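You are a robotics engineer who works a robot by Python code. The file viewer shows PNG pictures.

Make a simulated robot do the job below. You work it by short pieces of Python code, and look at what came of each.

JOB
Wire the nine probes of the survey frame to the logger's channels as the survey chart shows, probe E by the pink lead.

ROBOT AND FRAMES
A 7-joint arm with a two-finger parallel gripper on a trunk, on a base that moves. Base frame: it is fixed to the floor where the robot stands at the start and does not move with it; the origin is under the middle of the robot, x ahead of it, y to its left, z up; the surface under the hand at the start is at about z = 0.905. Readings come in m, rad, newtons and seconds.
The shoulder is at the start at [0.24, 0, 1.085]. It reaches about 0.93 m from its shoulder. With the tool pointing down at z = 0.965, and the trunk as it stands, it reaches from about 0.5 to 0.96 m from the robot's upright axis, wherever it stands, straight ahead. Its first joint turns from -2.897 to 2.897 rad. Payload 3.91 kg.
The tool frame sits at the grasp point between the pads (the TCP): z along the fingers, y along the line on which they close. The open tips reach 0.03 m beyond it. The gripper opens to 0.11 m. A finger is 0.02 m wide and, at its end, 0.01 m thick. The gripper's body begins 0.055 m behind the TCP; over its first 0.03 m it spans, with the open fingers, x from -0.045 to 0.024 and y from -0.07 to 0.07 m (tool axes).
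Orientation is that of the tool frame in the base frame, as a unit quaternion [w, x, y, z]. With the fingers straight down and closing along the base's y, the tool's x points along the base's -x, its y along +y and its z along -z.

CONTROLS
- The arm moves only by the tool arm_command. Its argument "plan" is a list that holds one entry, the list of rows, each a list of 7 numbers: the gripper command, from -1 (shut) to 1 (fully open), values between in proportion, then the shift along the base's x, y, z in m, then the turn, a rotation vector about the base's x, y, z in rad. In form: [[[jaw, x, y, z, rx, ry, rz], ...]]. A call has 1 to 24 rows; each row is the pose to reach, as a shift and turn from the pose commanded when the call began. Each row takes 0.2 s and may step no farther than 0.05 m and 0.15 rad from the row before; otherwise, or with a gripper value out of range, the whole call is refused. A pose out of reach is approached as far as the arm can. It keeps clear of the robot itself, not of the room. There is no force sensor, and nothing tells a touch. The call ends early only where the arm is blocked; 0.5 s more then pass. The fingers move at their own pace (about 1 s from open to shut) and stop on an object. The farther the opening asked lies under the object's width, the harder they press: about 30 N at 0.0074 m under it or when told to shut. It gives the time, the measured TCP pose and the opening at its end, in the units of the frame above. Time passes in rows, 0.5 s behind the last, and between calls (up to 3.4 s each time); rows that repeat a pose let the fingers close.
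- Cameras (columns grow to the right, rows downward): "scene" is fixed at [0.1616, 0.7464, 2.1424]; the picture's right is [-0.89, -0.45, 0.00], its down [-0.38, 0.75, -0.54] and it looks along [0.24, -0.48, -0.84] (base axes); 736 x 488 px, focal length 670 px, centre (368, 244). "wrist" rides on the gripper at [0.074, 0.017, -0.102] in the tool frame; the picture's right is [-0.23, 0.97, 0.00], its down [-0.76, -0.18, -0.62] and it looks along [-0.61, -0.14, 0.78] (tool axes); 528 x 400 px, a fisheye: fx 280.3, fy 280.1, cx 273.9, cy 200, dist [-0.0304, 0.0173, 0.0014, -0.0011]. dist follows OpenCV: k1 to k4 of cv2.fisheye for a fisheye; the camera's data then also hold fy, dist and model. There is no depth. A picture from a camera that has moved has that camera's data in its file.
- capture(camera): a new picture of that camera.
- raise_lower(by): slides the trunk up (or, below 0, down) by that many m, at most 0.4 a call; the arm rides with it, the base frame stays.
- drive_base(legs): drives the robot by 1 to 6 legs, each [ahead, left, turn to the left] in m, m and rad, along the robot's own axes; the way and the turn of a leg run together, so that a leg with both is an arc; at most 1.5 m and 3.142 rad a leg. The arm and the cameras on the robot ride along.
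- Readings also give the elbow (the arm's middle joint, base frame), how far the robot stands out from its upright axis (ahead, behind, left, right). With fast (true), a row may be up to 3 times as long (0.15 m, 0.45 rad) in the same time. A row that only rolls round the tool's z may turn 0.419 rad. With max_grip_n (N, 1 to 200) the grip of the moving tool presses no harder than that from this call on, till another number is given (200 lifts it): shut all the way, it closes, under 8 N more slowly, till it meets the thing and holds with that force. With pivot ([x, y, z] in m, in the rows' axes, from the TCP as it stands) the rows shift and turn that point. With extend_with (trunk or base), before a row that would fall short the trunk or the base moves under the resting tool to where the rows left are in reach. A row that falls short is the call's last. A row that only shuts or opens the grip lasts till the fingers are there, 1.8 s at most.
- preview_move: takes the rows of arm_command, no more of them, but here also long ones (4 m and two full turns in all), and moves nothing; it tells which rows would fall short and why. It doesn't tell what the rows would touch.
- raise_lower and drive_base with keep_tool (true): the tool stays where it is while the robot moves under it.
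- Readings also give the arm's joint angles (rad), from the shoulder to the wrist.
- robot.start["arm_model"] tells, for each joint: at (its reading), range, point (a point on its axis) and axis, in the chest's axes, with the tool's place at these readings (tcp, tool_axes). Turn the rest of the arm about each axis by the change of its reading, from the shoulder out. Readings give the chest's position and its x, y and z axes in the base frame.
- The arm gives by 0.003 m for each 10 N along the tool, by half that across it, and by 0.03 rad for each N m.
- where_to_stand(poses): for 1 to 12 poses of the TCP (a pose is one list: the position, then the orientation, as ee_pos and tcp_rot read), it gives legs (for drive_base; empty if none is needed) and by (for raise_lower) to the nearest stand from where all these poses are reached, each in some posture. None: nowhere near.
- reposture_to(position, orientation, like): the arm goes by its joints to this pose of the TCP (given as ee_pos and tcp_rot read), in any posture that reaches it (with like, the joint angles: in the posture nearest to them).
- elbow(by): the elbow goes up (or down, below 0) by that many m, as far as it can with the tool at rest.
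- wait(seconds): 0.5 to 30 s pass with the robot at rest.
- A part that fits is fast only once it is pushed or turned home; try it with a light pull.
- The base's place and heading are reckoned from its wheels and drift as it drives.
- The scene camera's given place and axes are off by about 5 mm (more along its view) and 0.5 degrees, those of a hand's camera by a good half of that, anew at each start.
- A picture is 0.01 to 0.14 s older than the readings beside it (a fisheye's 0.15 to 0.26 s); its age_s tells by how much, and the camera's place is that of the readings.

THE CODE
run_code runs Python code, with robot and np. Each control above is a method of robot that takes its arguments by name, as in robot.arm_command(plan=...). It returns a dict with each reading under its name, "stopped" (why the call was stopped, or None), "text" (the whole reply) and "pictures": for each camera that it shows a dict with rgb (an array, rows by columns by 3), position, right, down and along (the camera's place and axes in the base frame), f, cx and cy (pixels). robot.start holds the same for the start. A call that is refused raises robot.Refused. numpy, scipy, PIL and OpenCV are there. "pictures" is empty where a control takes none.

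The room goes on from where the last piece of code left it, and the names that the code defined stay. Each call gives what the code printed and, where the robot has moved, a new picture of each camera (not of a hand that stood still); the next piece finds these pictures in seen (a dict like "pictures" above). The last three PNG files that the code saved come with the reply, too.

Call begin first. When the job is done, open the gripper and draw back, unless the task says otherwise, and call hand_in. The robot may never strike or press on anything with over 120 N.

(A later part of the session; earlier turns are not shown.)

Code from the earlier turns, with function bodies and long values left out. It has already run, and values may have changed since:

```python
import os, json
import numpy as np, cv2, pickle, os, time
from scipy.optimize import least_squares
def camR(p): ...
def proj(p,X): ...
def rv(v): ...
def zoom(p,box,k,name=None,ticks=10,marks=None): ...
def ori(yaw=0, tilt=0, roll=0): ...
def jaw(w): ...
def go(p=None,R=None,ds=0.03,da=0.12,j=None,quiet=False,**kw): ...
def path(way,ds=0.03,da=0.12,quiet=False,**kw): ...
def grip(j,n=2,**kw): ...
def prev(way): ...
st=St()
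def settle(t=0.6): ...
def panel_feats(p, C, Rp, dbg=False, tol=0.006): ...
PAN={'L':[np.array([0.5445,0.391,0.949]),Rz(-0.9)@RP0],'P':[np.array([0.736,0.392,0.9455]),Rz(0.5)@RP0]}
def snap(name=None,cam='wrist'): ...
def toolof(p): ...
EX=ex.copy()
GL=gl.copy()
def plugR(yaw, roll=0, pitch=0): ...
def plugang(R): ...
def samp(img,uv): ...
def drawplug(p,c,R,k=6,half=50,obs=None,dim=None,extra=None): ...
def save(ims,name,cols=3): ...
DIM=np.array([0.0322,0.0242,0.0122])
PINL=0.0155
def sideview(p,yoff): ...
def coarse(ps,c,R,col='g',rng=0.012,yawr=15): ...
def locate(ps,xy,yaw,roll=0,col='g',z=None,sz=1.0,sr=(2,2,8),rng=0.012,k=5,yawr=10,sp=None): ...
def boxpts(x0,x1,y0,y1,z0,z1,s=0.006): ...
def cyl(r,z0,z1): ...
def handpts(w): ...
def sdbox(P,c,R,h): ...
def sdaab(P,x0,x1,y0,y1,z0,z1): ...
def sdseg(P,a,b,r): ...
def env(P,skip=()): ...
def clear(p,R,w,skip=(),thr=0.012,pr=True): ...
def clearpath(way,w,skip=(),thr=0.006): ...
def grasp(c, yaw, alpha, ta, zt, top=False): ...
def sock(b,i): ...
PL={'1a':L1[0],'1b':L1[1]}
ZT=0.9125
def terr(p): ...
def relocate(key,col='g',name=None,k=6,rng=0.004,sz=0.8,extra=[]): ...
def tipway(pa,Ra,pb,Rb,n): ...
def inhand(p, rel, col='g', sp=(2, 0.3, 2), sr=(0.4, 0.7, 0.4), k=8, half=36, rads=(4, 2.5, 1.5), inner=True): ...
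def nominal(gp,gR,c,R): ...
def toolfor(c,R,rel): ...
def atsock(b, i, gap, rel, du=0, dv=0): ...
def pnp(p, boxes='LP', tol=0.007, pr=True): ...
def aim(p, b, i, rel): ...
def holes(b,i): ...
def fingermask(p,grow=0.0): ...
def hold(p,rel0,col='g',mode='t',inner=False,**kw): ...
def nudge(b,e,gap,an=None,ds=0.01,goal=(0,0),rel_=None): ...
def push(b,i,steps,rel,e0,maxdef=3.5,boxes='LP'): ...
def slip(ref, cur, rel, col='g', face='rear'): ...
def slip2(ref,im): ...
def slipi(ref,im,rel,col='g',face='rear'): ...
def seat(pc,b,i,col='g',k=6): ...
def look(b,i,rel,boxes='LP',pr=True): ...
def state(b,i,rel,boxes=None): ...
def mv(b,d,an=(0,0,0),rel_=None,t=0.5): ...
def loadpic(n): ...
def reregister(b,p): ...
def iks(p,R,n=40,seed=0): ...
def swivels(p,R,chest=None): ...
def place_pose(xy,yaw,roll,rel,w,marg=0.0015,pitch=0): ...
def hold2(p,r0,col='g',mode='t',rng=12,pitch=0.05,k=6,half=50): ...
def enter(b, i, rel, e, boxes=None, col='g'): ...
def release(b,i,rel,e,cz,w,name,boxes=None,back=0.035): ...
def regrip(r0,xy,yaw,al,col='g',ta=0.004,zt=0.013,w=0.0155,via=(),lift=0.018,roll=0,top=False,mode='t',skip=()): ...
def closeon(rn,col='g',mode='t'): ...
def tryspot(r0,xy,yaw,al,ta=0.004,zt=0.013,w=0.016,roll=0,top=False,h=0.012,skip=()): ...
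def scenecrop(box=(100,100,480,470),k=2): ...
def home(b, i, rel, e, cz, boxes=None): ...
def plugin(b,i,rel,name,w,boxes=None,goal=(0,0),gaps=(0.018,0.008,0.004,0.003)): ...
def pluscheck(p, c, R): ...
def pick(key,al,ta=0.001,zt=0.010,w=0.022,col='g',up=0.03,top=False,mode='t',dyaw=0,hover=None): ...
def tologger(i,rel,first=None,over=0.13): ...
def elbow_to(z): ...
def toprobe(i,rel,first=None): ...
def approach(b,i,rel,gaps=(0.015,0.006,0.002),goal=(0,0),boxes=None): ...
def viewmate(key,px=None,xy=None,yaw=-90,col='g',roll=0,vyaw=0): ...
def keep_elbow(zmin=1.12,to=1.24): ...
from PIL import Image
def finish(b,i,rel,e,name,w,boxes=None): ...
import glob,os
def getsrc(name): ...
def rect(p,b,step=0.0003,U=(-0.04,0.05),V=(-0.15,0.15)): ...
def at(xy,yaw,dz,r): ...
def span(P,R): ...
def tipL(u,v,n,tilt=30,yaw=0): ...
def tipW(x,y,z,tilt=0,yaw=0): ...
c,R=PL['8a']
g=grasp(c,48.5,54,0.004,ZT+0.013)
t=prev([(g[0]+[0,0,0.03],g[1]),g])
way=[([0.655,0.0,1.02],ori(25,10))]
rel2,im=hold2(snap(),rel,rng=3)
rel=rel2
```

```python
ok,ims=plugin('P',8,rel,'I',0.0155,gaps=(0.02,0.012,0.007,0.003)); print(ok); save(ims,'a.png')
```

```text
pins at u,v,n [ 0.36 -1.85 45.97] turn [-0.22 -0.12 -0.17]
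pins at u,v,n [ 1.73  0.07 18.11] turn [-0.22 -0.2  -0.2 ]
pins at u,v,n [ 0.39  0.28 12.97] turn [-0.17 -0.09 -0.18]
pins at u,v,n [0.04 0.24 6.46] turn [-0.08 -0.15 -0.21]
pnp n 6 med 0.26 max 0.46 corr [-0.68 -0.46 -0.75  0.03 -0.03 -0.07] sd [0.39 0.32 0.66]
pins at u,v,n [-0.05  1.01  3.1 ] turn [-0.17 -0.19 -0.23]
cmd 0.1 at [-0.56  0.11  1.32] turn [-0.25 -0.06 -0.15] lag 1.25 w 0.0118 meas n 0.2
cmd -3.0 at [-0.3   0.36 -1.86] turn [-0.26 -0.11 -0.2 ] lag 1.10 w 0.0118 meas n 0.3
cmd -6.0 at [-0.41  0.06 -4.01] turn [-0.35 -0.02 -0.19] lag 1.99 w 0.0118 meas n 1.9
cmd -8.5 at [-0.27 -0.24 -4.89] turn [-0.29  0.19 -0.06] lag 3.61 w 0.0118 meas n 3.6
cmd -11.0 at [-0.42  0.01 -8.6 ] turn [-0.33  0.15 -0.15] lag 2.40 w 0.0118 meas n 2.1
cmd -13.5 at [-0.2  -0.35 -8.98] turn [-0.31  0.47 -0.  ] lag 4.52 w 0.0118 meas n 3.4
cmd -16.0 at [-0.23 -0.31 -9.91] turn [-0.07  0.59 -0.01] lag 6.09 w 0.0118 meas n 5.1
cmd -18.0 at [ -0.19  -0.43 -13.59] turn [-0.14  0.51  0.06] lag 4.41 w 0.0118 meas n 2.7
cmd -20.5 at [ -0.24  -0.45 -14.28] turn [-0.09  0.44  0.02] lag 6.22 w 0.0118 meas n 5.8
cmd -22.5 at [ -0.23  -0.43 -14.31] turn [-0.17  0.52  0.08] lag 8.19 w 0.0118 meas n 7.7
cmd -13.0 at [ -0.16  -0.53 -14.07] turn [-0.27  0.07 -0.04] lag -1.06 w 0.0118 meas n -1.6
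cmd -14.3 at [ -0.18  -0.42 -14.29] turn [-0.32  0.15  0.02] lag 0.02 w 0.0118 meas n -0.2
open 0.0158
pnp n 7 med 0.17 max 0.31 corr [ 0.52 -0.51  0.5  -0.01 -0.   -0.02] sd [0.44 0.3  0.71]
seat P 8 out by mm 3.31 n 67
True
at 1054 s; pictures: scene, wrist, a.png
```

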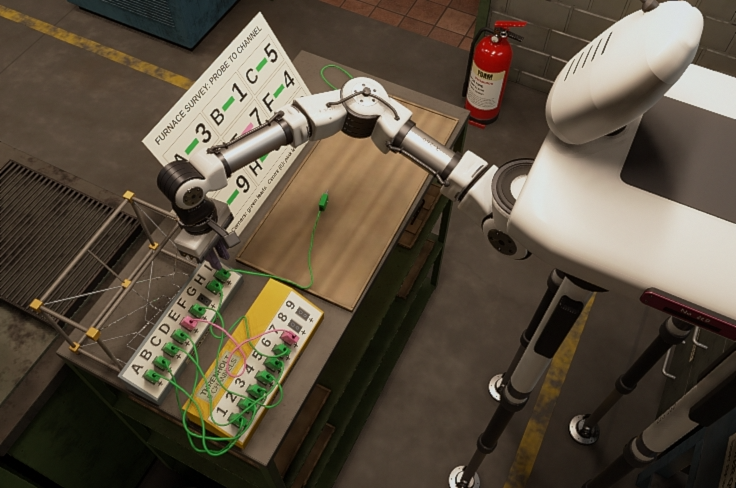

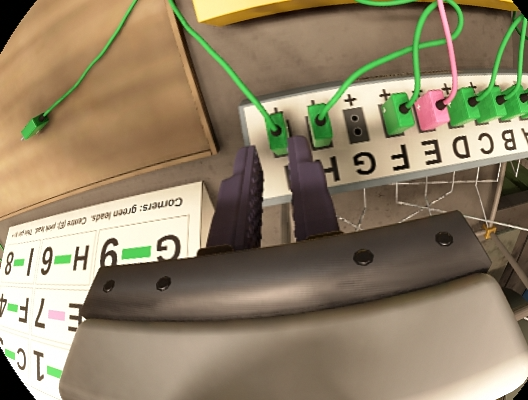

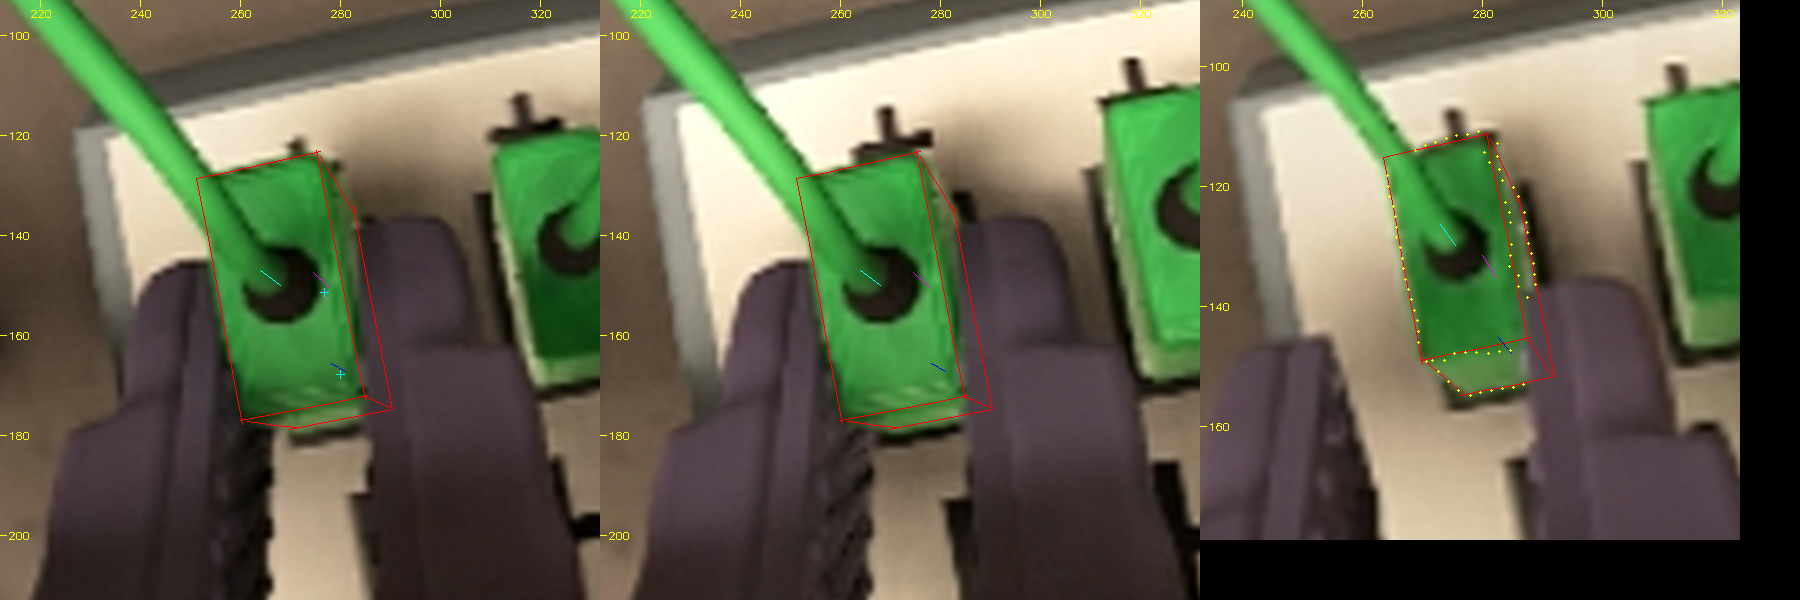

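```python
path([(st.cp+[-0.015,0,0.05],st.cR),([0.64,0.15,1.09],ori(0,0))],ds=0.03,quiet=True)
im=viewmate('8b',px=[323,202],yaw=-80)
save(im,'a.png')
```

```text
plug [ 0.6481 -0.0056  0.925 ] yaw,roll,pitch [-80.3  -0.7  -2.9] n [102] med 0.14 sd [0.15 0.41 0.72 0.42 0.55 0.46]
plus: thin side 61 thick side 15 (view 30 deg) OK
at 1058 s; pictures: scene, wrist, a.png
```

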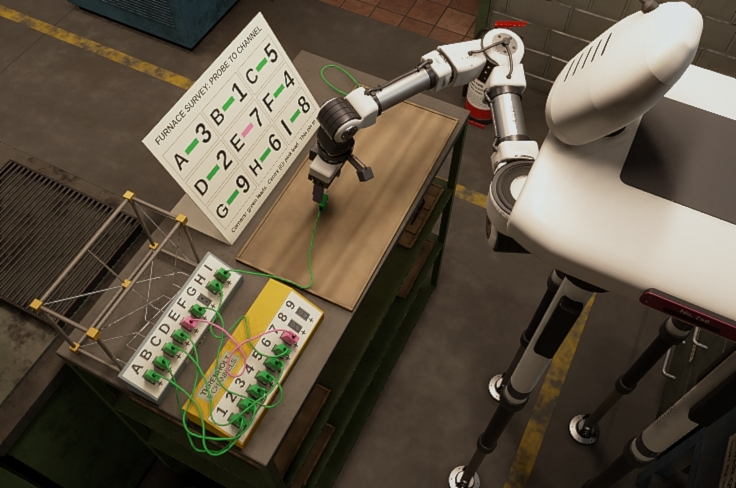

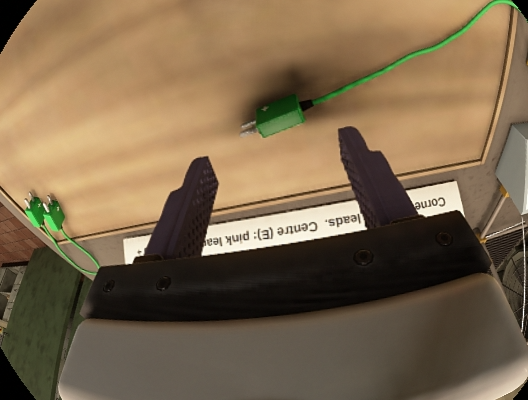

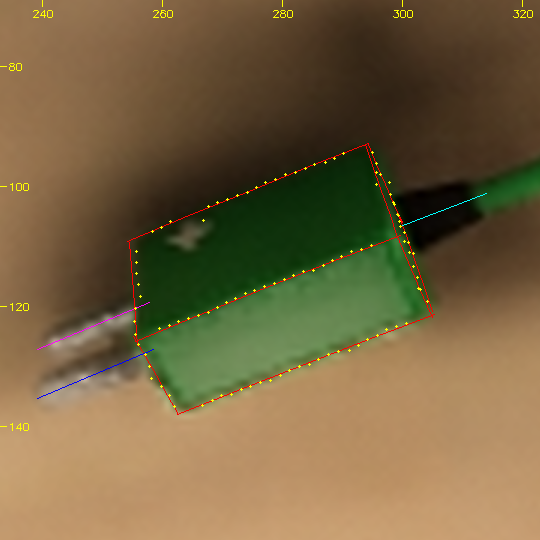

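```python
EDG={'u0':-0.034,'u1':0.044,'v0':-0.146}
def edgeobs(c,b='L',rng=0.003):
    C,R=PAN[b]; out=[]; B=cv2.GaussianBlur(c['rgb'].astype(np.float32),(0,0),0.6); t=np.arange(-rng,rng+1e-9,0.0001)
    H_,W_=B.shape[:2]
    spec=[('u0',[(EDG['u0'],v) for v in np.arange(-0.14,-0.0,0.008)],(-1,0)),('u1',[(EDG['u1'],v) for v in np.arange(-0.14,-0.0,0.008)],(1,0)),('v0',[(u,EDG['v0']) for u in np.arange(-0.028,0.04,0.006)],(0,-1))]
    for name,pts,d in spec:
        for u,v in pts:
            X=C+np.outer(u+t*d[0],R[:,0])+np.outer(v+t*d[1],R[:,1]); uv=proj(c,X)
            if uv.min()<3 or uv[:,0].max()>W_-4 or uv[:,1].max()>H_-4: continue
            s_=samp(B,uv[None])[0]; bl=s_[:,2]/(s_[:,0]+5)
            w0=s_[:8].mean(0)
            if w0.min()<90 or w0[2]/w0[0]<0.62 or w0[2]/w0[0]>1.05 or abs(w0[1]/w0[0]-0.93)>0.09: continue
            k=np.argmin(bl); y=s_[k]
            if bl[k]>0.55 or not 0.55<y[1]/y[0]<0.98 or y[0]<50: continue
            m=(w0[2]+y[2])/2; j=np.nonzero(s_[:k+1,2]<m)[0]
            if len(j)==0 or j[0]<5: continue
            j=j[0]; f=(s_[j-1,2]-m)/(s_[j-1,2]-s_[j,2]); tt=t[j-1]+f*0.0001
            out.append((name,u,v,d,tt,uv[j-1]+f*(uv[j]-uv[j-1])))
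    return out
fs=sorted(glob.glob('pics/*wrist.png')); print(fs[-1])
cand=[]
for f in fs[-190:]:
    n=int(os.path.basename(f).split('_')[0]); q=loadpic(n)
    if 0.50<q['position'][0]<0.56 and 0.30<q['position'][1]<0.45 and q['along'][2]<-0.9: cand.append(n)
print(cand)
for n in cand[::4]:
    q=loadpic(n); c=pnp(q,'L',pr=False)
    if 'corr' not in c: continue
    o=edgeobs(c); print(n,c['position'].round(3),{k:(sum(x[0]==k for x in o),round(float(np.median([x[4] for x in o if x[0]==k] or [np.nan]))*1e3,2),round(float(np.std([x[4] for x in o if x[0]==k] or [np.nan]))*1e3,2)) for k in EDG})
```

```text
pics/998_wrist.png
[]
at 1058 s; pictures: none, as the robot has not moved
```

```python
ns=sorted(int(os.path.basename(f).split('_')[0]) for f in fs); print(ns[-5:],len(ns))
cand=[]
for n in ns[-260:]:
    j=json.load(open('pics/%03d_wrist.json'%n)); P=j['position']; A=j['along']
    if 0.45<P[0]<0.62 and 0.25<P[1]<0.48 and A[2]<-0.85: cand.append(n)
print(cand)
for n in cand[::3]:
    q=loadpic(n); c=pnp(q,'L',pr=False)
    if 'corr' not in c: continue
    o=edgeobs(c); print(n,c['position'].round(3),{k:(sum(x[0]==k for x in o),round(float(np.median([x[4] for x in o if x[0]==k] or [np.nan]))*1e3,2),round(float(np.std([x[4] for x in o if x[0]==k] or [np.nan]))*1e3,2)) for k in EDG})
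```

```text
[2073, 2080, 2081, 2087, 2088] 623
[1373, 1374, 1376, 1380, 1383, 1386, 1389, 1390, 1393, 1396, 1399, 1402, 1405, 1408, 1411, 1414, 1417, 1420, 1423, 1426, 1433, 1434, 1435, 1599, 1600, 1602, 1614, 1616, 1623, 1629, 1633, 1635, 1636, 1639, 1642, 1645, 1646, 1649, 1652, 1655, 1658, 1661, 1664, 1667, 1670, 1673, 1676, 1679, 1682, 1685, 1692, 1693]
1373 [0.513 0.402 1.172] {'u0': (11, -1.22, 0.15), 'u1': (0, nan, nan), 'v0': (10, -0.52, 0.19)}
1380 [0.526 0.402 1.147] {'u0': (13, -1.3, 0.21), 'u1': (0, nan, nan), 'v0': (11, -0.49, 0.18)}
1389 [0.534 0.402 1.131] {'u0': (14, -1.37, 0.14), 'u1': (0, nan, nan), 'v0': (11, -0.79, 0.19)}
1396 [0.536 0.402 1.126] {'u0': (15, -1.36, 0.12), 'u1': (0, nan, nan), 'v0': (12, -0.8, 0.22)}
1405 [0.54  0.402 1.12 ] {'u0': (16, -1.42, 0.14), 'u1': (0, nan, nan), 'v0': (12, -0.79, 0.17)}
1414 [0.543 0.402 1.115] {'u0': (16, -1.41, 0.12), 'u1': (1, -0.36, 0.0), 'v0': (12, -0.78, 0.23)}
1423 [0.542 0.401 1.115] {'u0': (16, -1.37, 0.14), 'u1': (1, -0.42, 0.0), 'v0': (12, -0.74, 0.24)}
1434 [0.549 0.402 1.164] {'u0': (16, -1.27, 0.16), 'u1': (13, -0.32, 0.05), 'v0': (12, -0.78, 0.17)}
1600 [0.512 0.372 1.173] {'u0': (8, -1.34, 0.15), 'u1': (0, nan, nan), 'v0': (10, -0.84, 0.18)}
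1616 [0.501 0.371 1.174] {'u0': (7, -1.04, 0.25), 'u1': (0, nan, nan), 'v0': (8, -0.69, 0.15)}
1633 [0.525 0.373 1.14 ] {'u0': (10, -1.38, 0.09), 'u1': (0, nan, nan), 'v0': (11, -0.73, 0.14)}
1639 [0.527 0.373 1.138] {'u0': (10, -1.39, 0.14), 'u1': (0, nan, nan), 'v0': (11, -0.74, 0.12)}
1646 [0.53  0.373 1.131] {'u0': (11, -1.4, 0.13), 'u1': (0, nan, nan), 'v0': (11, -0.75, 0.13)}
1655 [0.533 0.373 1.127] {'u0': (12, -1.38, 0.15), 'u1': (0, nan, nan), 'v0': (11, -0.69, 0.18)}
1664 [0.537 0.373 1.122] {'u0': (13, -1.43, 0.17), 'u1': (0, nan, nan), 'v0': (12, -0.83, 0.1)}
1673 [0.54  0.373 1.117] {'u0': (15, -1.51, 0.12), 'u1': (0, nan, nan), 'v0': (12, -0.75, 0.14)}
1682 [0.539 0.372 1.116] {'u0': (15, -1.52, 0.1), 'u1': (0, nan, nan), 'v0': (12, -0.82, 0.15)}
1693 [0.547 0.371 1.167] {'u0': (14, -1.37, 0.14), 'u1': (9, -0.31, 0.06), 'v0': (12, -0.74, 0.16)}
at 1058 s; pictures: none, as the robot has not moved
```

```python
EDG={'u0':-0.03262,'u1':0.04368,'v0':-0.14524}
pnp_old=pnp
def pnp(p,boxes='LP',tol=0.007,pr=True,only=None):
    c=dict(p); R0=camR(p); tp,_=toolof(p)
    def mk(x):
        D=rv(np.radians(x[3:])); R=D@R0; q=dict(p); q.update(position=tp+D@(p['position']-tp)+x[:3]*1e-3,right=R[:,0],down=R[:,1],along=R[:,2]); return q
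    for it in range(3):
        X=[];uv=[];wt=[]
        for b in boxes:
            C,R=PAN[b]; m='LP'.index(b)
            for typ,i,o,_ in panel_feats(c,C,R,tol=tol if it==0 else 0.002):
                if only and not only(typ,i): continue
                v=(4-i)*(0.03+EX[0]*1e-3); u=0
                if typ=='p': u=-0.0212+EX[1]*1e-3
                if typ=='g': u=0.030+GL[m,i,0]*1e-3; v+=GL[m,i,1]*1e-3
                X.append(C+R[:,0]*u+R[:,1]*v); uv.append(o); wt.append(0.5 if typ=='g' else 1)
        E=edgeobs(c,'L',0.004 if it==0 else 0.003) if 'L' in boxes else []
        if len(X)<2 and len(E)<12: print('pnp: too few marks',len(X),len(E)); return c
        X=np.array(X).reshape(-1,3); uv=np.array(uv).reshape(-1,2); wt=np.array(wt).reshape(-1,1); C,R=PAN['L']
        if E:
            XE=np.array([C+R[:,0]*o[1]+R[:,1]*o[2] for o in E]); TE=np.array([R[:,0]*o[3][1]-R[:,1]*o[3][0] for o in E]); UE=np.array([o[5] for o in E])
            T=proj(c,XE+TE*1e-3)-proj(c,XE); NE=np.c_[T[:,1],-T[:,0]]/np.linalg.norm(T,axis=1)[:,None]
        def res(x):
            q=mk(x); r=[x[:3]/2.5,x[3:]/0.2]
            if len(X): r.append(((proj(q,X)-uv)*wt).ravel()/0.2)
            if E: r.append(((proj(q,XE)-UE)*NE).sum(1)/0.55)
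            return np.concatenate(r)
        r=least_squares(res,np.zeros(6),loss='cauchy',f_scale=2); c=mk(r.x)
    e=np.linalg.norm(proj(c,X)-uv,axis=1) if len(X) else np.zeros(1); sd=np.sqrt(np.diag(np.linalg.inv(r.jac.T@r.jac)))
    if pr: print('pnp n',len(X),'edges',len(E),'med',np.median(e).round(2),'max',e.max().round(2),'corr',r.x.round(2),'sd',sd[:3].round(2))
    c['corr']=r.x; return c
Rp=PAN['L'][1]
for n in (1389,1405,1423,1639,1646,1664,1682):
    q=loadpic(n); a=pnp_old(q,'L',pr=False); b_=pnp(q,'L',pr=False); c_=pnp(q,'L',pr=False,only=lambda t,i:t=='g' and i<6)
    tip=lambda c:(lambda tp,tR:tp+tR@[0,0,0.04])(*toolof(c))
    print(n,(Rp.T@(tip(b_)-tip(a))*1e3).round(2),(Rp.T@(tip(c_)-tip(a))*1e3).round(2))
print(look.__globals__['pnp'] is pnp, push.__globals__['pnp'] is pnp)
```

```text
1389 [-0.02  0.03  0.08] [-0.05  0.13  0.15]
1405 [0.03 0.05 0.1 ] [-0.   -0.07  0.24]
1423 [0.04 0.08 0.09] [ 0.08 -0.01  0.32]
1639 [0.   0.07 0.09] [-0.06  0.1   0.13]
1646 [0.1  0.11 0.2 ] [-0.03  0.13  0.21]
1664 [0.03 0.13 0.15] [-0.06  0.12  0.2 ]
1682 [0.1  0.16 0.26] [-0.07 -0.1   0.2 ]
True True
at 1058 s; pictures: none, as the robot has not moved
```

```python
keep_elbow(1.2,1.25)
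c,R=PL['8b']; g=grasp(c,plugang(R)[0],28,0.001,ZT+0.010); t=prev([(g[0]+[0,0,0.05],g[1]),g]); print(t); clear(*g,0.022,skip=['8b'],thr=0.03)
assert 'every' in t
go(g[0]+[0,0,0.06],g[1],j=jaw(0.022),quiet=True)
r0,r1,ims=pick('8b',28,w=0.022)
go(st.cp+[0,0,0.03],ds=0.012,quiet=True); settle()
rel,im=hold2(snap(),r0,rng=5); save(ims+[im],'a.png',cols=2); PL.pop('8b'); print(st.q)
```

```text
every row is in reach
clear [(5.3, 'finger', 'tray'), (11.3, 'finger', 'table')]
plug [ 0.6479 -0.0054  0.9259] yaw,roll,pitch [-78.7   1.5  -0.4] n [121] med 0.15 sd [0.42 0.08 0.35 0.24 0.41 0.19]
clear [(5.3, 'finger', 'tray')]
t 1063.7 p [0.6461 0.0078 0.9496] perr [ 1.985  -0.8024  0.6116] rerr [-0.03  0.21 -0.69] w 0.0222 q [ 0.78  1.9  -1.76  2.11  1.54 -1.69  2.68] elb [0.4962, -0.2178, 1.2394] stop None
width 0.0121
in hand: shift a,w,t [-0.67  0.49  0.02] turn [0.01 0.   0.  ] n 44 med 0.19 c [ 0.3 -0.  27. ]
   total shift [-0.67  0.49  0.02]
in hand: shift a,w,t [-0.83  0.07  0.11] turn [ 0.   -0.    0.01] n 58 med 0.1 c [-0.2 -0.1 27.8]
   total shift [0.17 0.07 0.11]
[ 0.792  1.941 -1.7    2.11   1.604 -1.71   2.653]
at 1067 s; pictures: scene, wrist, a.png
```

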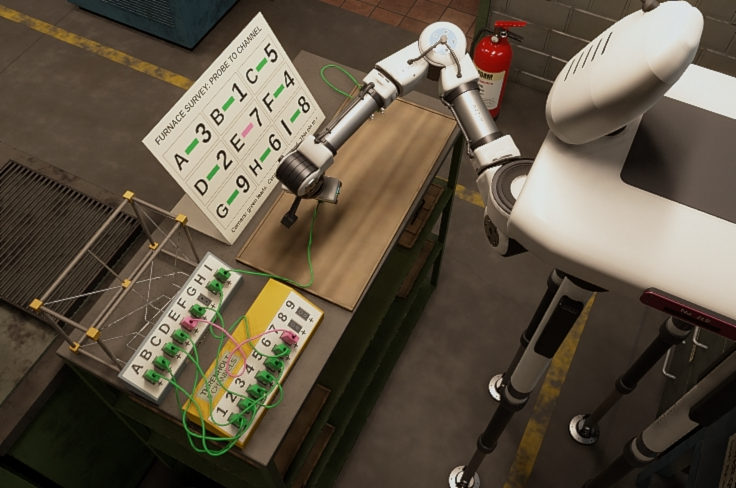

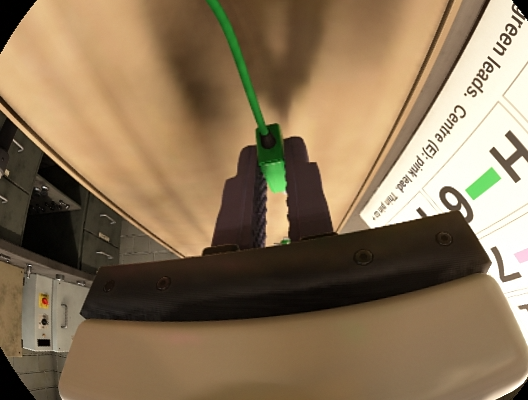

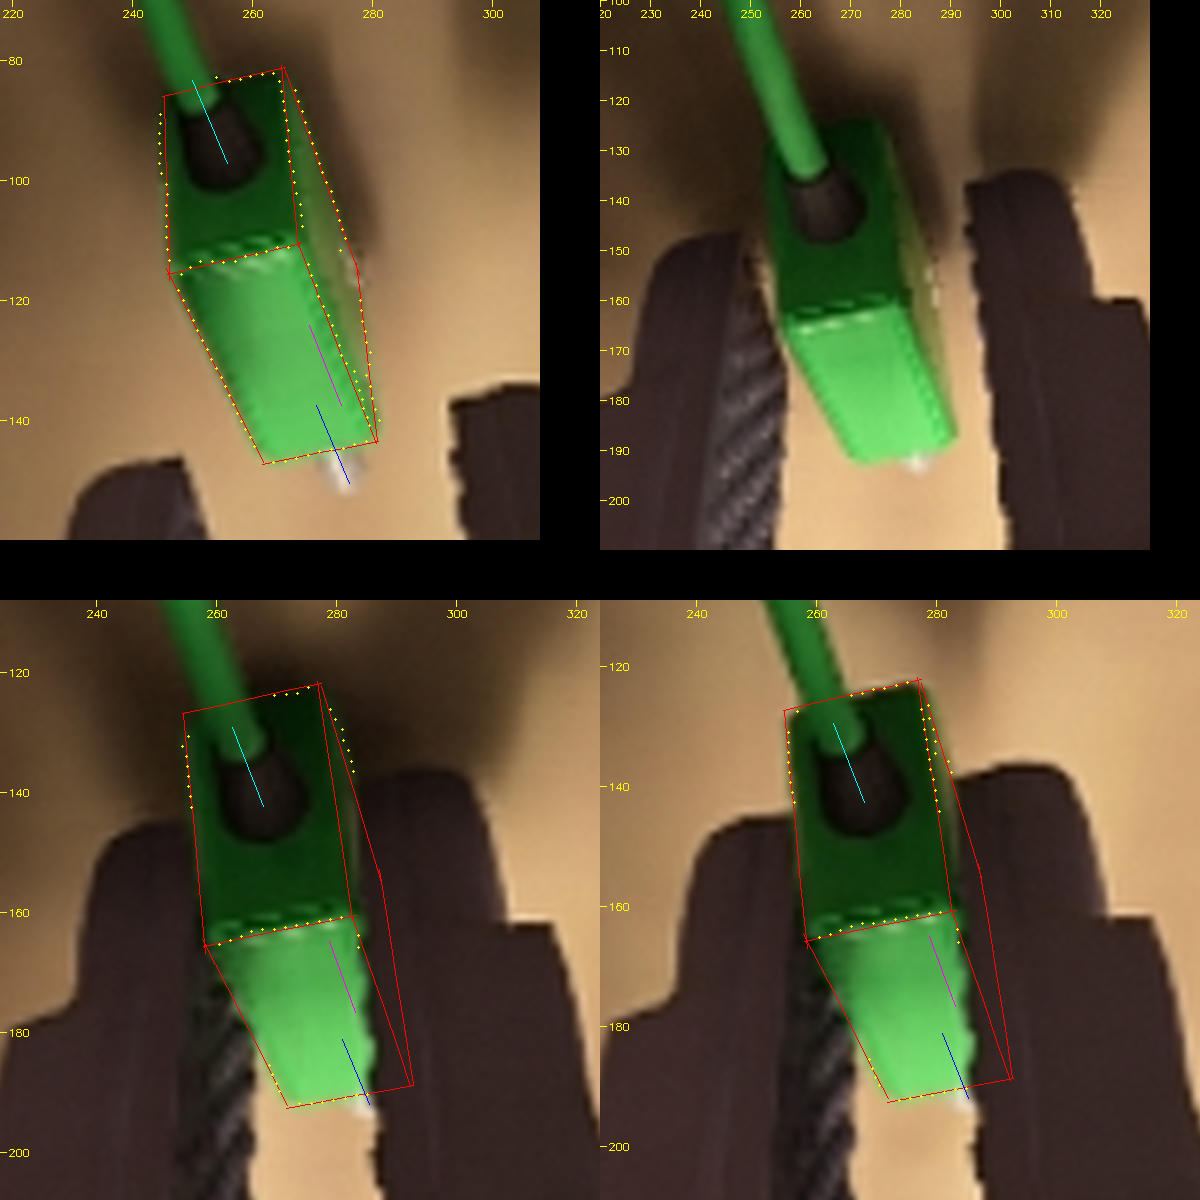

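```python
SH,RH=sock('P',8); endH=SH-RH[:,0]*0.042
pre=atsock('L',7,0.05,rel)
way=[([0.62,0.08,1.10],ori(-75,10)),([0.60,0.22,1.19],ori(-65,0)),([0.58,0.38,1.18],ori(-60,-5)),([0.57,0.51,1.11],ori(-55,-10)),([0.55,0.40,1.085],ori(-25,-22)),(pre[0]+[0.01,0.03,0.015],pre[1]),pre]
print([round(float(span(*w_)),3) for w_ in way]); t=prev(way+[atsock('L',7,-0.025,rel)]); print(t); clearpath(way,0.012); clear(*atsock('L',7,-PINL,rel),0.0165,thr=0.01)
assert 'every' in t
path(way,ds=0.02); keep_elbow(1.2,1.24); settle(); pc,e,an=look('L',7,rel,'L')
s=robot.capture(camera='scene')['pictures']['scene']; Image.fromarray(zoom(s,(180,240,350,410),5)).save('a.png')
```

```text
[0.216, 0.224, 0.265, 0.325, 0.252, 0.232, 0.232]
every row is in reach
path clear {}
clear [(5.5, 'finger', 'ch7'), (6.4, 'finger', 'logger')]
t 1077.8 p [0.5197 0.2952 1.0478] perr [ 2.6327 -0.8008  1.2335] rerr [-0.16  0.02 -0.14] w 0.012 q [ 0.25  1.54 -1.34  1.8   2.17 -1.77  1.68] elb [0.5825, -0.0546, 1.1392] stop None
elbow [0.5725, -0.0617, 1.2326] None q [ 0.28  1.83 -1.58  1.79  2.38 -1.55  1.49]
pnp n 2 edges 3 med 0.18 max 0.21 corr [ 0.47 -0.3  -0.55 -0.01  0.   -0.17] sd [0.55 0.73 1.31]
pins at u,v,n [ 1.69 -0.75 48.92] turn [-0.37  0.09 -0.1 ]
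at 1080 s; pictures: scene, wrist, a.png
```

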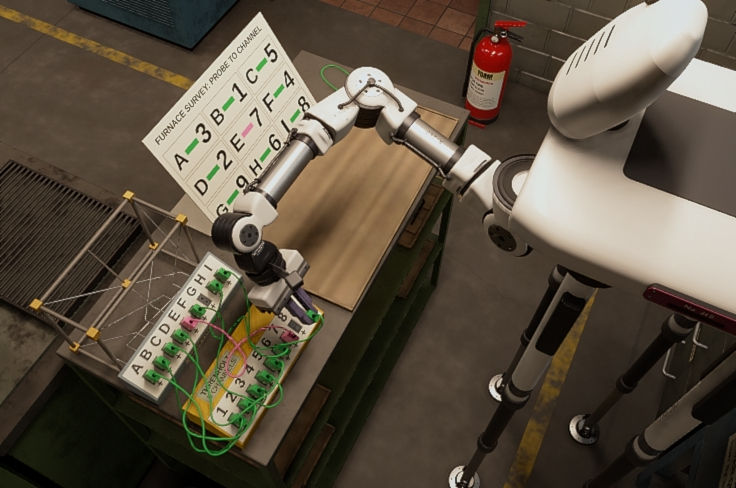

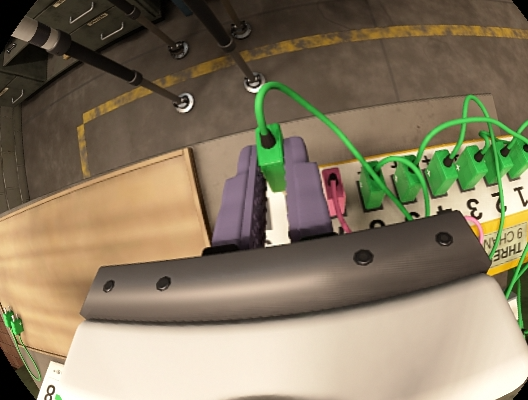

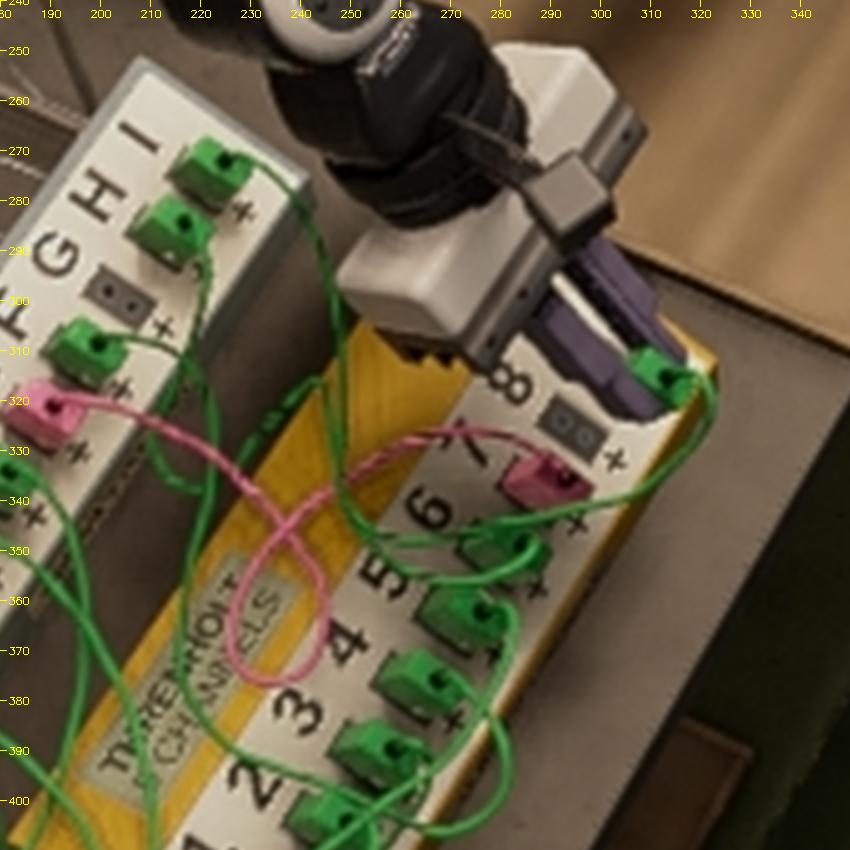

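```python
for k,g in enumerate((0.02,0.012,0.007,0.004)):
    gn=1.0 if k==0 else 0.6; goal=(-0.3,-0.2); ee=np.array([goal[0]+(e[0]-goal[0])*gn,goal[1]+(e[1]-goal[1])*gn,e[2]])
    nudge('L',ee,g,an if k==0 else None,goal=goal,rel_=rel,ds=0.008); pc,e,an=look('L',7,rel,'L')
def dbg(pc,b,i,rel,half=110,k=4):
    tp,tR=toolof(pc); C,R=PAN[b]
    pts=[C+R[:,0]*u+R[:,1]*v for u in (EDG['u0'],EDG['u1']) for v in np.arange(EDG['v0'],0,0.01)]+[C+R[:,0]*u+R[:,1]*EDG['v0'] for u in np.arange(-0.03,0.04,0.01)]
    return drawplug(pc,tp+tR@rel[0],tR@rel[1],k,half,extra=np.vstack([holes(b,i)]+([pts] if b=='L' else [])))
Image.fromarray(dbg(pc,'L',7,rel)).save('a.png')
```

```text
pnp n 2 edges 10 med 0.27 max 0.33 corr [-0.68  0.02 -0.92 -0.05  0.   -0.01] sd [0.34 0.42 0.36]
pins at u,v,n [-0.11 -0.5  21.  ] turn [-0.36  0.05 -0.04]
pnp n 2 edges 12 med 0.18 max 0.22 corr [-0.92 -1.42  0.12 -0.06  0.01 -0.06] sd [0.31 0.38 0.34]
pins at u,v,n [-0.38 -1.06 11.9 ] turn [-0.22  0.04 -0.06]
pnp n 1 edges 15 med 0.17 max 0.17 corr [-0.38 -0.76 -0.78 -0.01  0.05 -0.1 ] sd [0.29 0.39 0.44]
pins at u,v,n [-0.31 -0.44  7.15] turn [-0.19  0.08  0.04]
pnp n 1 edges 16 med 0.1 max 0.1 corr [-0.17 -1.4   1.25  0.    0.03  0.06] sd [0.28 0.38 0.43]
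pins at u,v,n [-0.23 -1.05  3.67] turn [-0.21  0.08 -0.04]
at 1085 s; pictures: scene, wrist, a.png
```

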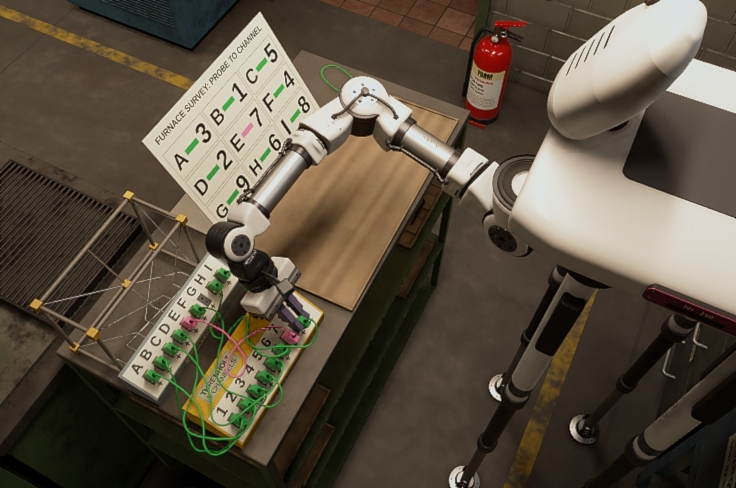

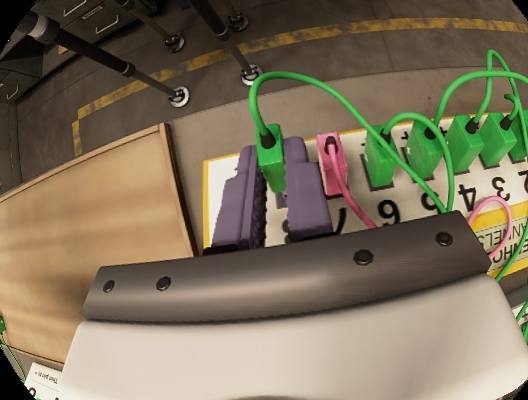

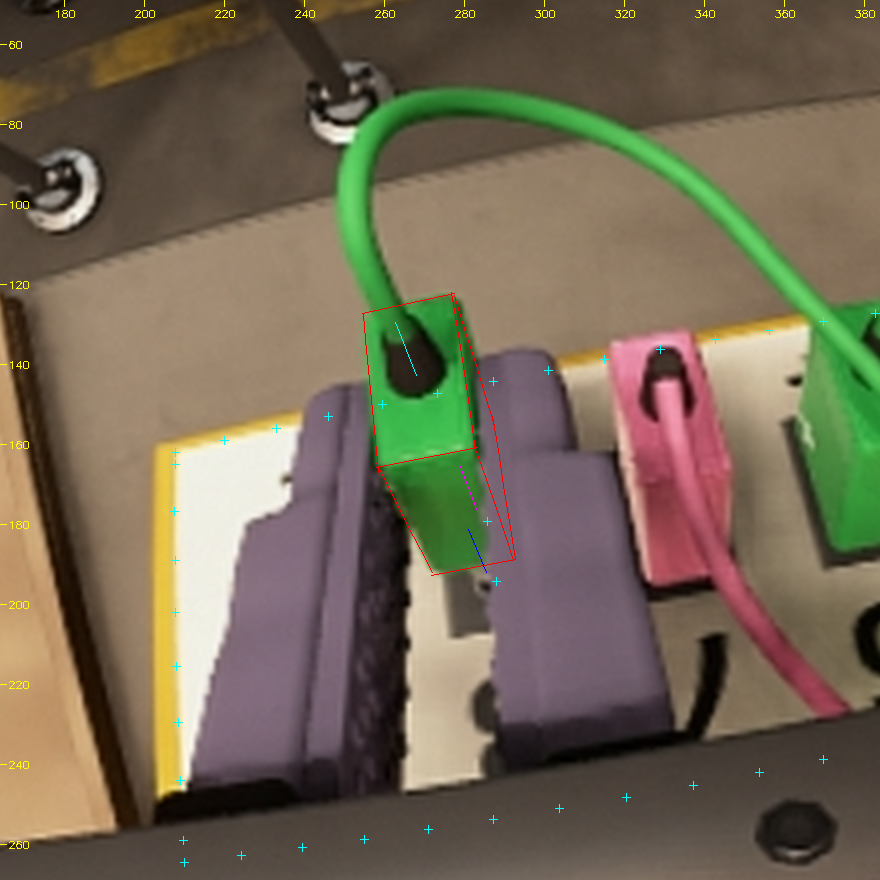

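```python
nudge('L',e,0.0022,None,goal=(-0.3,-0.45),rel_=rel,ds=0.008); pc,e,an=look('L',7,rel,'L')
if abs(e[0]+0.3)<0.8 and abs(e[1]+0.1)<0.8:
    ok,ims=finish('L',7,rel,e,'ch8',0.0165); print(ok); save(ims,'a.png')
```

```text
pnp n 1 edges 17 med 0.18 max 0.18 corr [-0.83 -0.13 -0.43  0.03  0.03  0.  ] sd [0.28 0.38 0.43]
pins at u,v,n [ 0.14 -0.48  2.61] turn [-0.31  0.08  0.01]
cmd -0.3 at [ 0.96 -0.95  0.33] turn [-0.22  0.06  0.  ] lag 0.59 w 0.012 meas n 0.5
cmd -3.1 at [ 0.02 -0.31 -2.51] turn [-0.25  0.08  0.03] lag 0.62 w 0.012 meas n 0.9
cmd -6.0 at [ 0.15 -0.45 -4.3 ] turn [-0.07  0.22  0.01] lag 1.70 w 0.012 meas n 0.6
cmd -8.5 at [ 0.4  -0.16 -6.99] turn [-0.2   0.24  0.08] lag 1.51 w 0.012 meas n 1.3
cmd -11.0 at [ 0.29 -0.19 -8.69] turn [0.08 0.18 0.14] lag 2.31 w 0.012 meas n 1.7
cmd -13.5 at [ 1.76  0.7  -8.04] turn [0.22 0.36 0.16] lag 5.46 w 0.012 meas n 2.3
cmd -15.5 at [ 1.83  0.72 -8.47] turn [0.28 0.39 0.13] lag 7.03 w 0.012 meas n 3.8
ODD DEPTH
False
at 1094 s; pictures: scene, wrist, a.png
```

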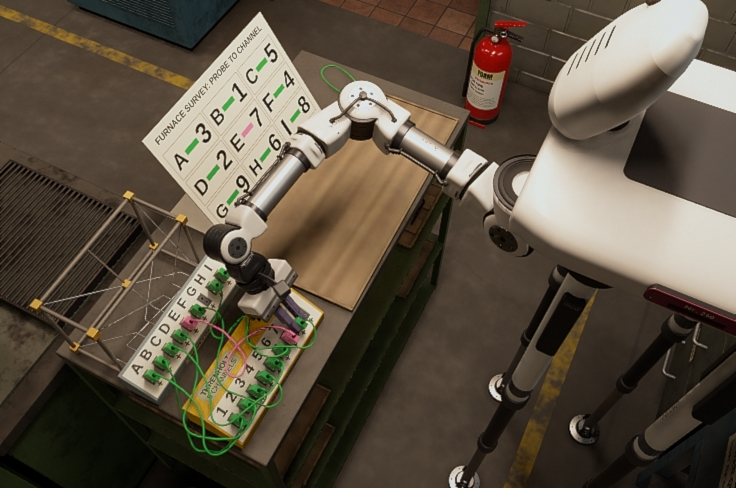

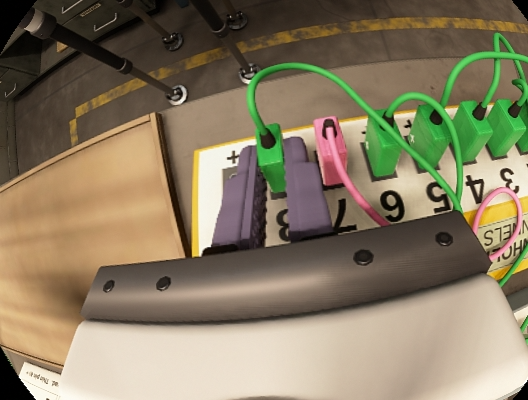

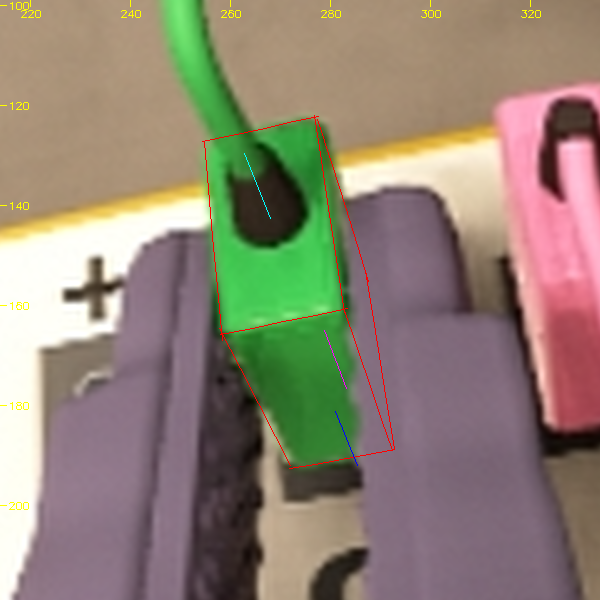

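```python
p=snap(); print([(t,i,np.round(o,1),np.round(x,4)) for t,i,o,x in panel_feats(p,*PAN['L'],tol=0.007)])
for only in (None,lambda t,i:t=='g',lambda t,i:False):
    pc=pnp(p,'L',only=only); aim(pc,'L',7,rel)
Image.fromarray(dbg(pnp(p,'L',only=lambda t,i:t=='g'),'L',7,rel)).save('a.png')
```

```text
[]
pnp n 1 edges 24 med 0.18 max 0.18 corr [0.45 0.65 4.84 0.08 0.07 0.04] sd [0.26 0.47 1.12]
pins at u,v,n [ 3.06  1.33 -6.97] turn [0.29 0.48 0.07]
pnp n 0 edges 24 med 0.0 max 0.0 corr [ 0.45  1.1   5.7   0.06 -0.    0.02] sd [0.24 0.49 0.98]
pins at u,v,n [ 3.54  1.76 -6.25] turn [0.26 0.4  0.05]
pnp n 0 edges 24 med 0.0 max 0.0 corr [ 0.45  1.1   5.7   0.06 -0.    0.02] sd [0.24 0.49 0.98]
pins at u,v,n [ 3.54  1.76 -6.25] turn [0.26 0.4  0.05]
pnp n 0 edges 24 med 0.0 max 0.0 corr [ 0.45  1.1   5.7   0.06 -0.    0.02] sd [0.24 0.49 0.98]
at 1094 s; pictures: a.png
```

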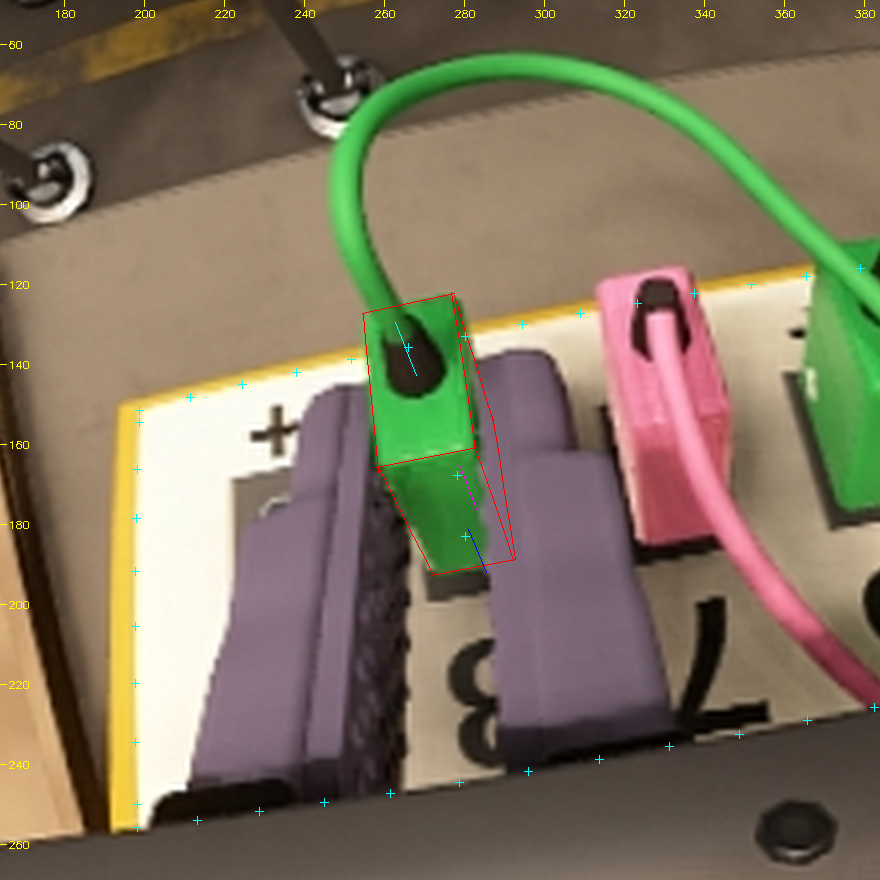

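```python
def depth(p,b,i,rel,uv=(0.0,-0.25)):
    S,Rs=sock(b,i); C,R=PAN[b]; tp,tR=toolof(p); tip=tp+tR@(rel[0]+rel[1][:,0]*(DIM[0]/2+PINL))
    def mk(d): q=dict(p); q['position']=p['position']+(S+R@np.array([uv[0],uv[1],d])*1e-3-tip); return q
    d=(R.T@(tip-S))[2]*1e3
    for it in range(3):
        c=mk(d); E=[o for o in edgeobs(c,'L',0.003) if o[0]!='u1']
        XE=np.array([C+R[:,0]*o[1]+R[:,1]*o[2] for o in E]); TE=np.array([R[:,0]*o[3][1]-R[:,1]*o[3][0] for o in E]); UE=np.array([o[5] for o in E])
        T=proj(c,XE+TE*1e-3)-proj(c,XE); NE=np.c_[T[:,1],-T[:,0]]/np.linalg.norm(T,axis=1)[:,None]
        r=least_squares(lambda x:((proj(mk(x[0]),XE)-UE)*NE).sum(1),[d],loss='cauchy',f_scale=0.6); d=r.x[0]
    return d,len(E),np.abs(r.fun).mean()
e,cz=plugin.state; print(cz,depth(snap(),'L',7,rel))
def push1(b,i,rel,d,cz):
    n=PAN[b][1][:,2]; go(st.cp-n*d*1e-3,ds=0.003,quiet=True); settle(0.5); cz-=d; dd,ne,rs=depth(snap(),b,i,rel)
    print('cmd %.1f depth %.2f lag %.2f meas n %.1f edges %d res %.2f'%(cz,dd,dd-cz,(st.p-st.cp)@n*1e3,ne,rs)); return dd,cz
for k in range(6):
    dd,cz=push1('L',7,rel,2.0,cz)
    if dd-cz>7.0: break
```

```text
-15.5 (np.float64(-10.651530605230679), 23, np.float64(0.13390505158455654))
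cmd -17.5 depth -13.50 lag 4.00 meas n 3.9 edges 23 res 0.14
cmd -19.5 depth -14.51 lag 4.99 meas n 3.0 edges 23 res 0.08
cmd -21.5 depth -14.63 lag 6.87 meas n 4.9 edges 23 res 0.12
cmd -23.5 depth -14.62 lag 8.88 meas n 6.9 edges 23 res 0.12
at 1097 s; pictures: scene, wrist
```

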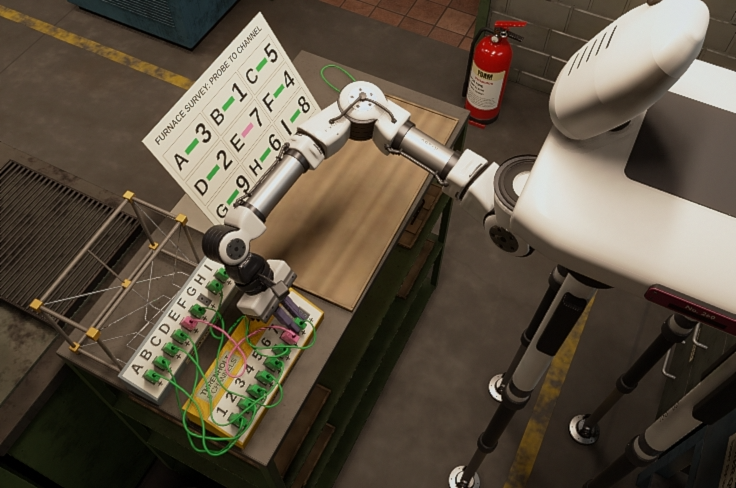

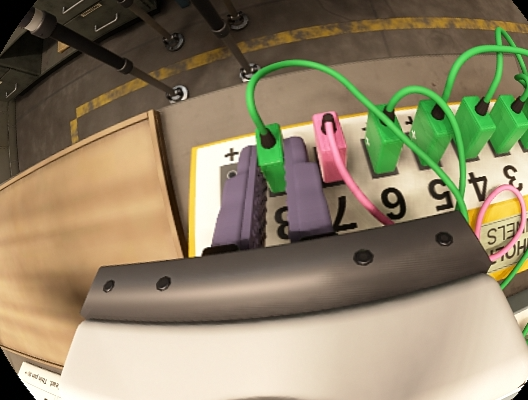

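```python
def release1(b,i,rel,dd,cz,w,name,back=0.035):
    d2,cz=push1(b,i,rel,cz-dd-0.6,cz); d2,cz=push1(b,i,rel,1.3,cz)
    print('open',grip(jaw(w),2)); n=PAN[b][1][:,2]
    go(st.cp-st.cR[:,2]*0.012+n*0.012,ds=0.006,quiet=True); go(st.cp-st.cR[:,2]*(back-0.012)+n*0.012,ds=0.012,quiet=True); settle()
    S,Rs=sock(b,i); PL[name]=(S-Rs[:,0]*DIM[0]/2,Rs)
release1('L',7,rel,dd,cz,0.0165,'ch8')
```

```text
cmd -14.0 depth -14.59 lag -0.57 meas n -2.2 edges 23 res 0.12
cmd -15.3 depth -14.58 lag 0.73 meas n -1.0 edges 23 res 0.07
open 0.0169
at 1104 s; pictures: scene, wrist
```

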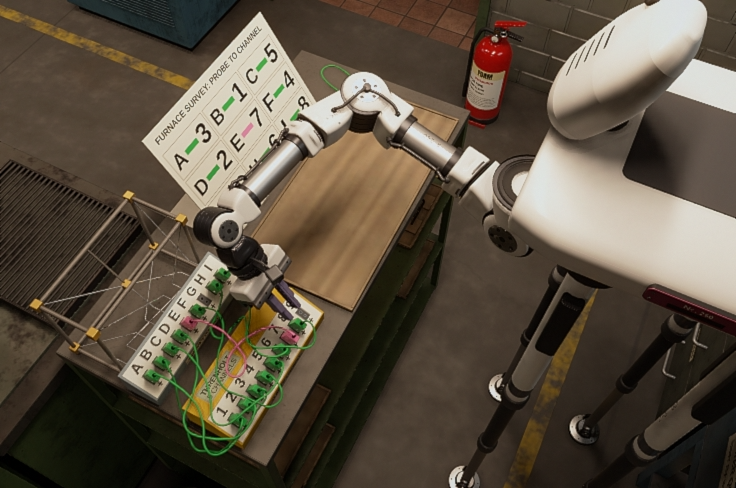

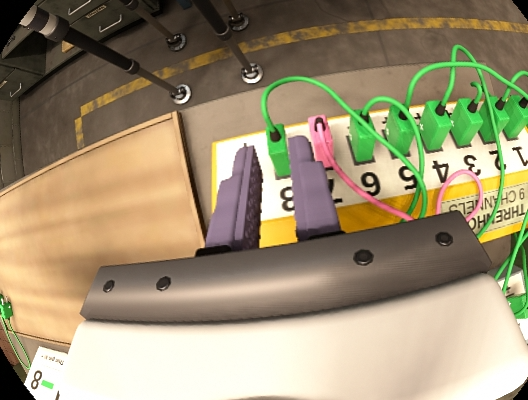

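```python
go(st.cp-st.cR[:,2]*0.02+[0,0,0.04],ds=0.015,quiet=True)
way=[([0.60,0.18,1.12],ori(0,0)),([0.63,-0.05,1.08],ori(30,0)),([0.65,-0.25,1.05],ori(70,0))]
print(prev(way)); st.j=jaw(0.022); path(way,ds=0.035,quiet=True); keep_elbow(1.2,1.23)
c,R=PL['9a']; g=grasp(c,153,0,0.002,ZT+0.008)
way=[([0.67,-0.30,1.03],ori(120,0)),(g[0]+[0,0,0.03],g[1])]
t=prev(way+[g]); print(t); clearpath(way+[g],0.022,skip=['9a'],thr=0.03)
assert 'every' in t
path(way,ds=0.02,quiet=True)
r0,r1,ims=pick('9a',0,ta=0.002,zt=0.008); save(ims,'a.png')
```

```text
every row is in reach
elbow [0.303, -0.3422, 1.2256] None q [ 1.45  1.79 -1.45  1.78  1.82 -1.63 -0.86]
every row is in reach
path clear {('finger', '9b'): 4.5, ('finger', 'tray'): 8.0, ('finger', 'table'): 14.0}
plug [ 0.6913 -0.2985  0.9252] yaw,roll,pitch [153.    1.5  -2.8] n [98] med 0.16 sd [0.27 0.07 0.49 0.23 0.67 0.24]
clear [(5.6, 'finger', '9b')]
t 1115.1 p [ 0.6911 -0.2981  0.9505] perr [ 2.7461 -0.078   0.    ] rerr [ 0.41  0.25 -0.48] w 0.0218 q [ 1.37  1.58 -1.55  1.6   1.59 -1.59 -2.44] elb [0.332, -0.3462, 1.1502] stop None
width 0.0117
in hand: shift a,w,t [-0.33  0.53 -0.04] turn [0.01 0.   0.  ] n 53 med 0.26 c [ 1.3  0.  25.5]
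   total shift [ 0.67  0.53 -0.04]
at 1117 s; pictures: scene, wrist, a.png
```

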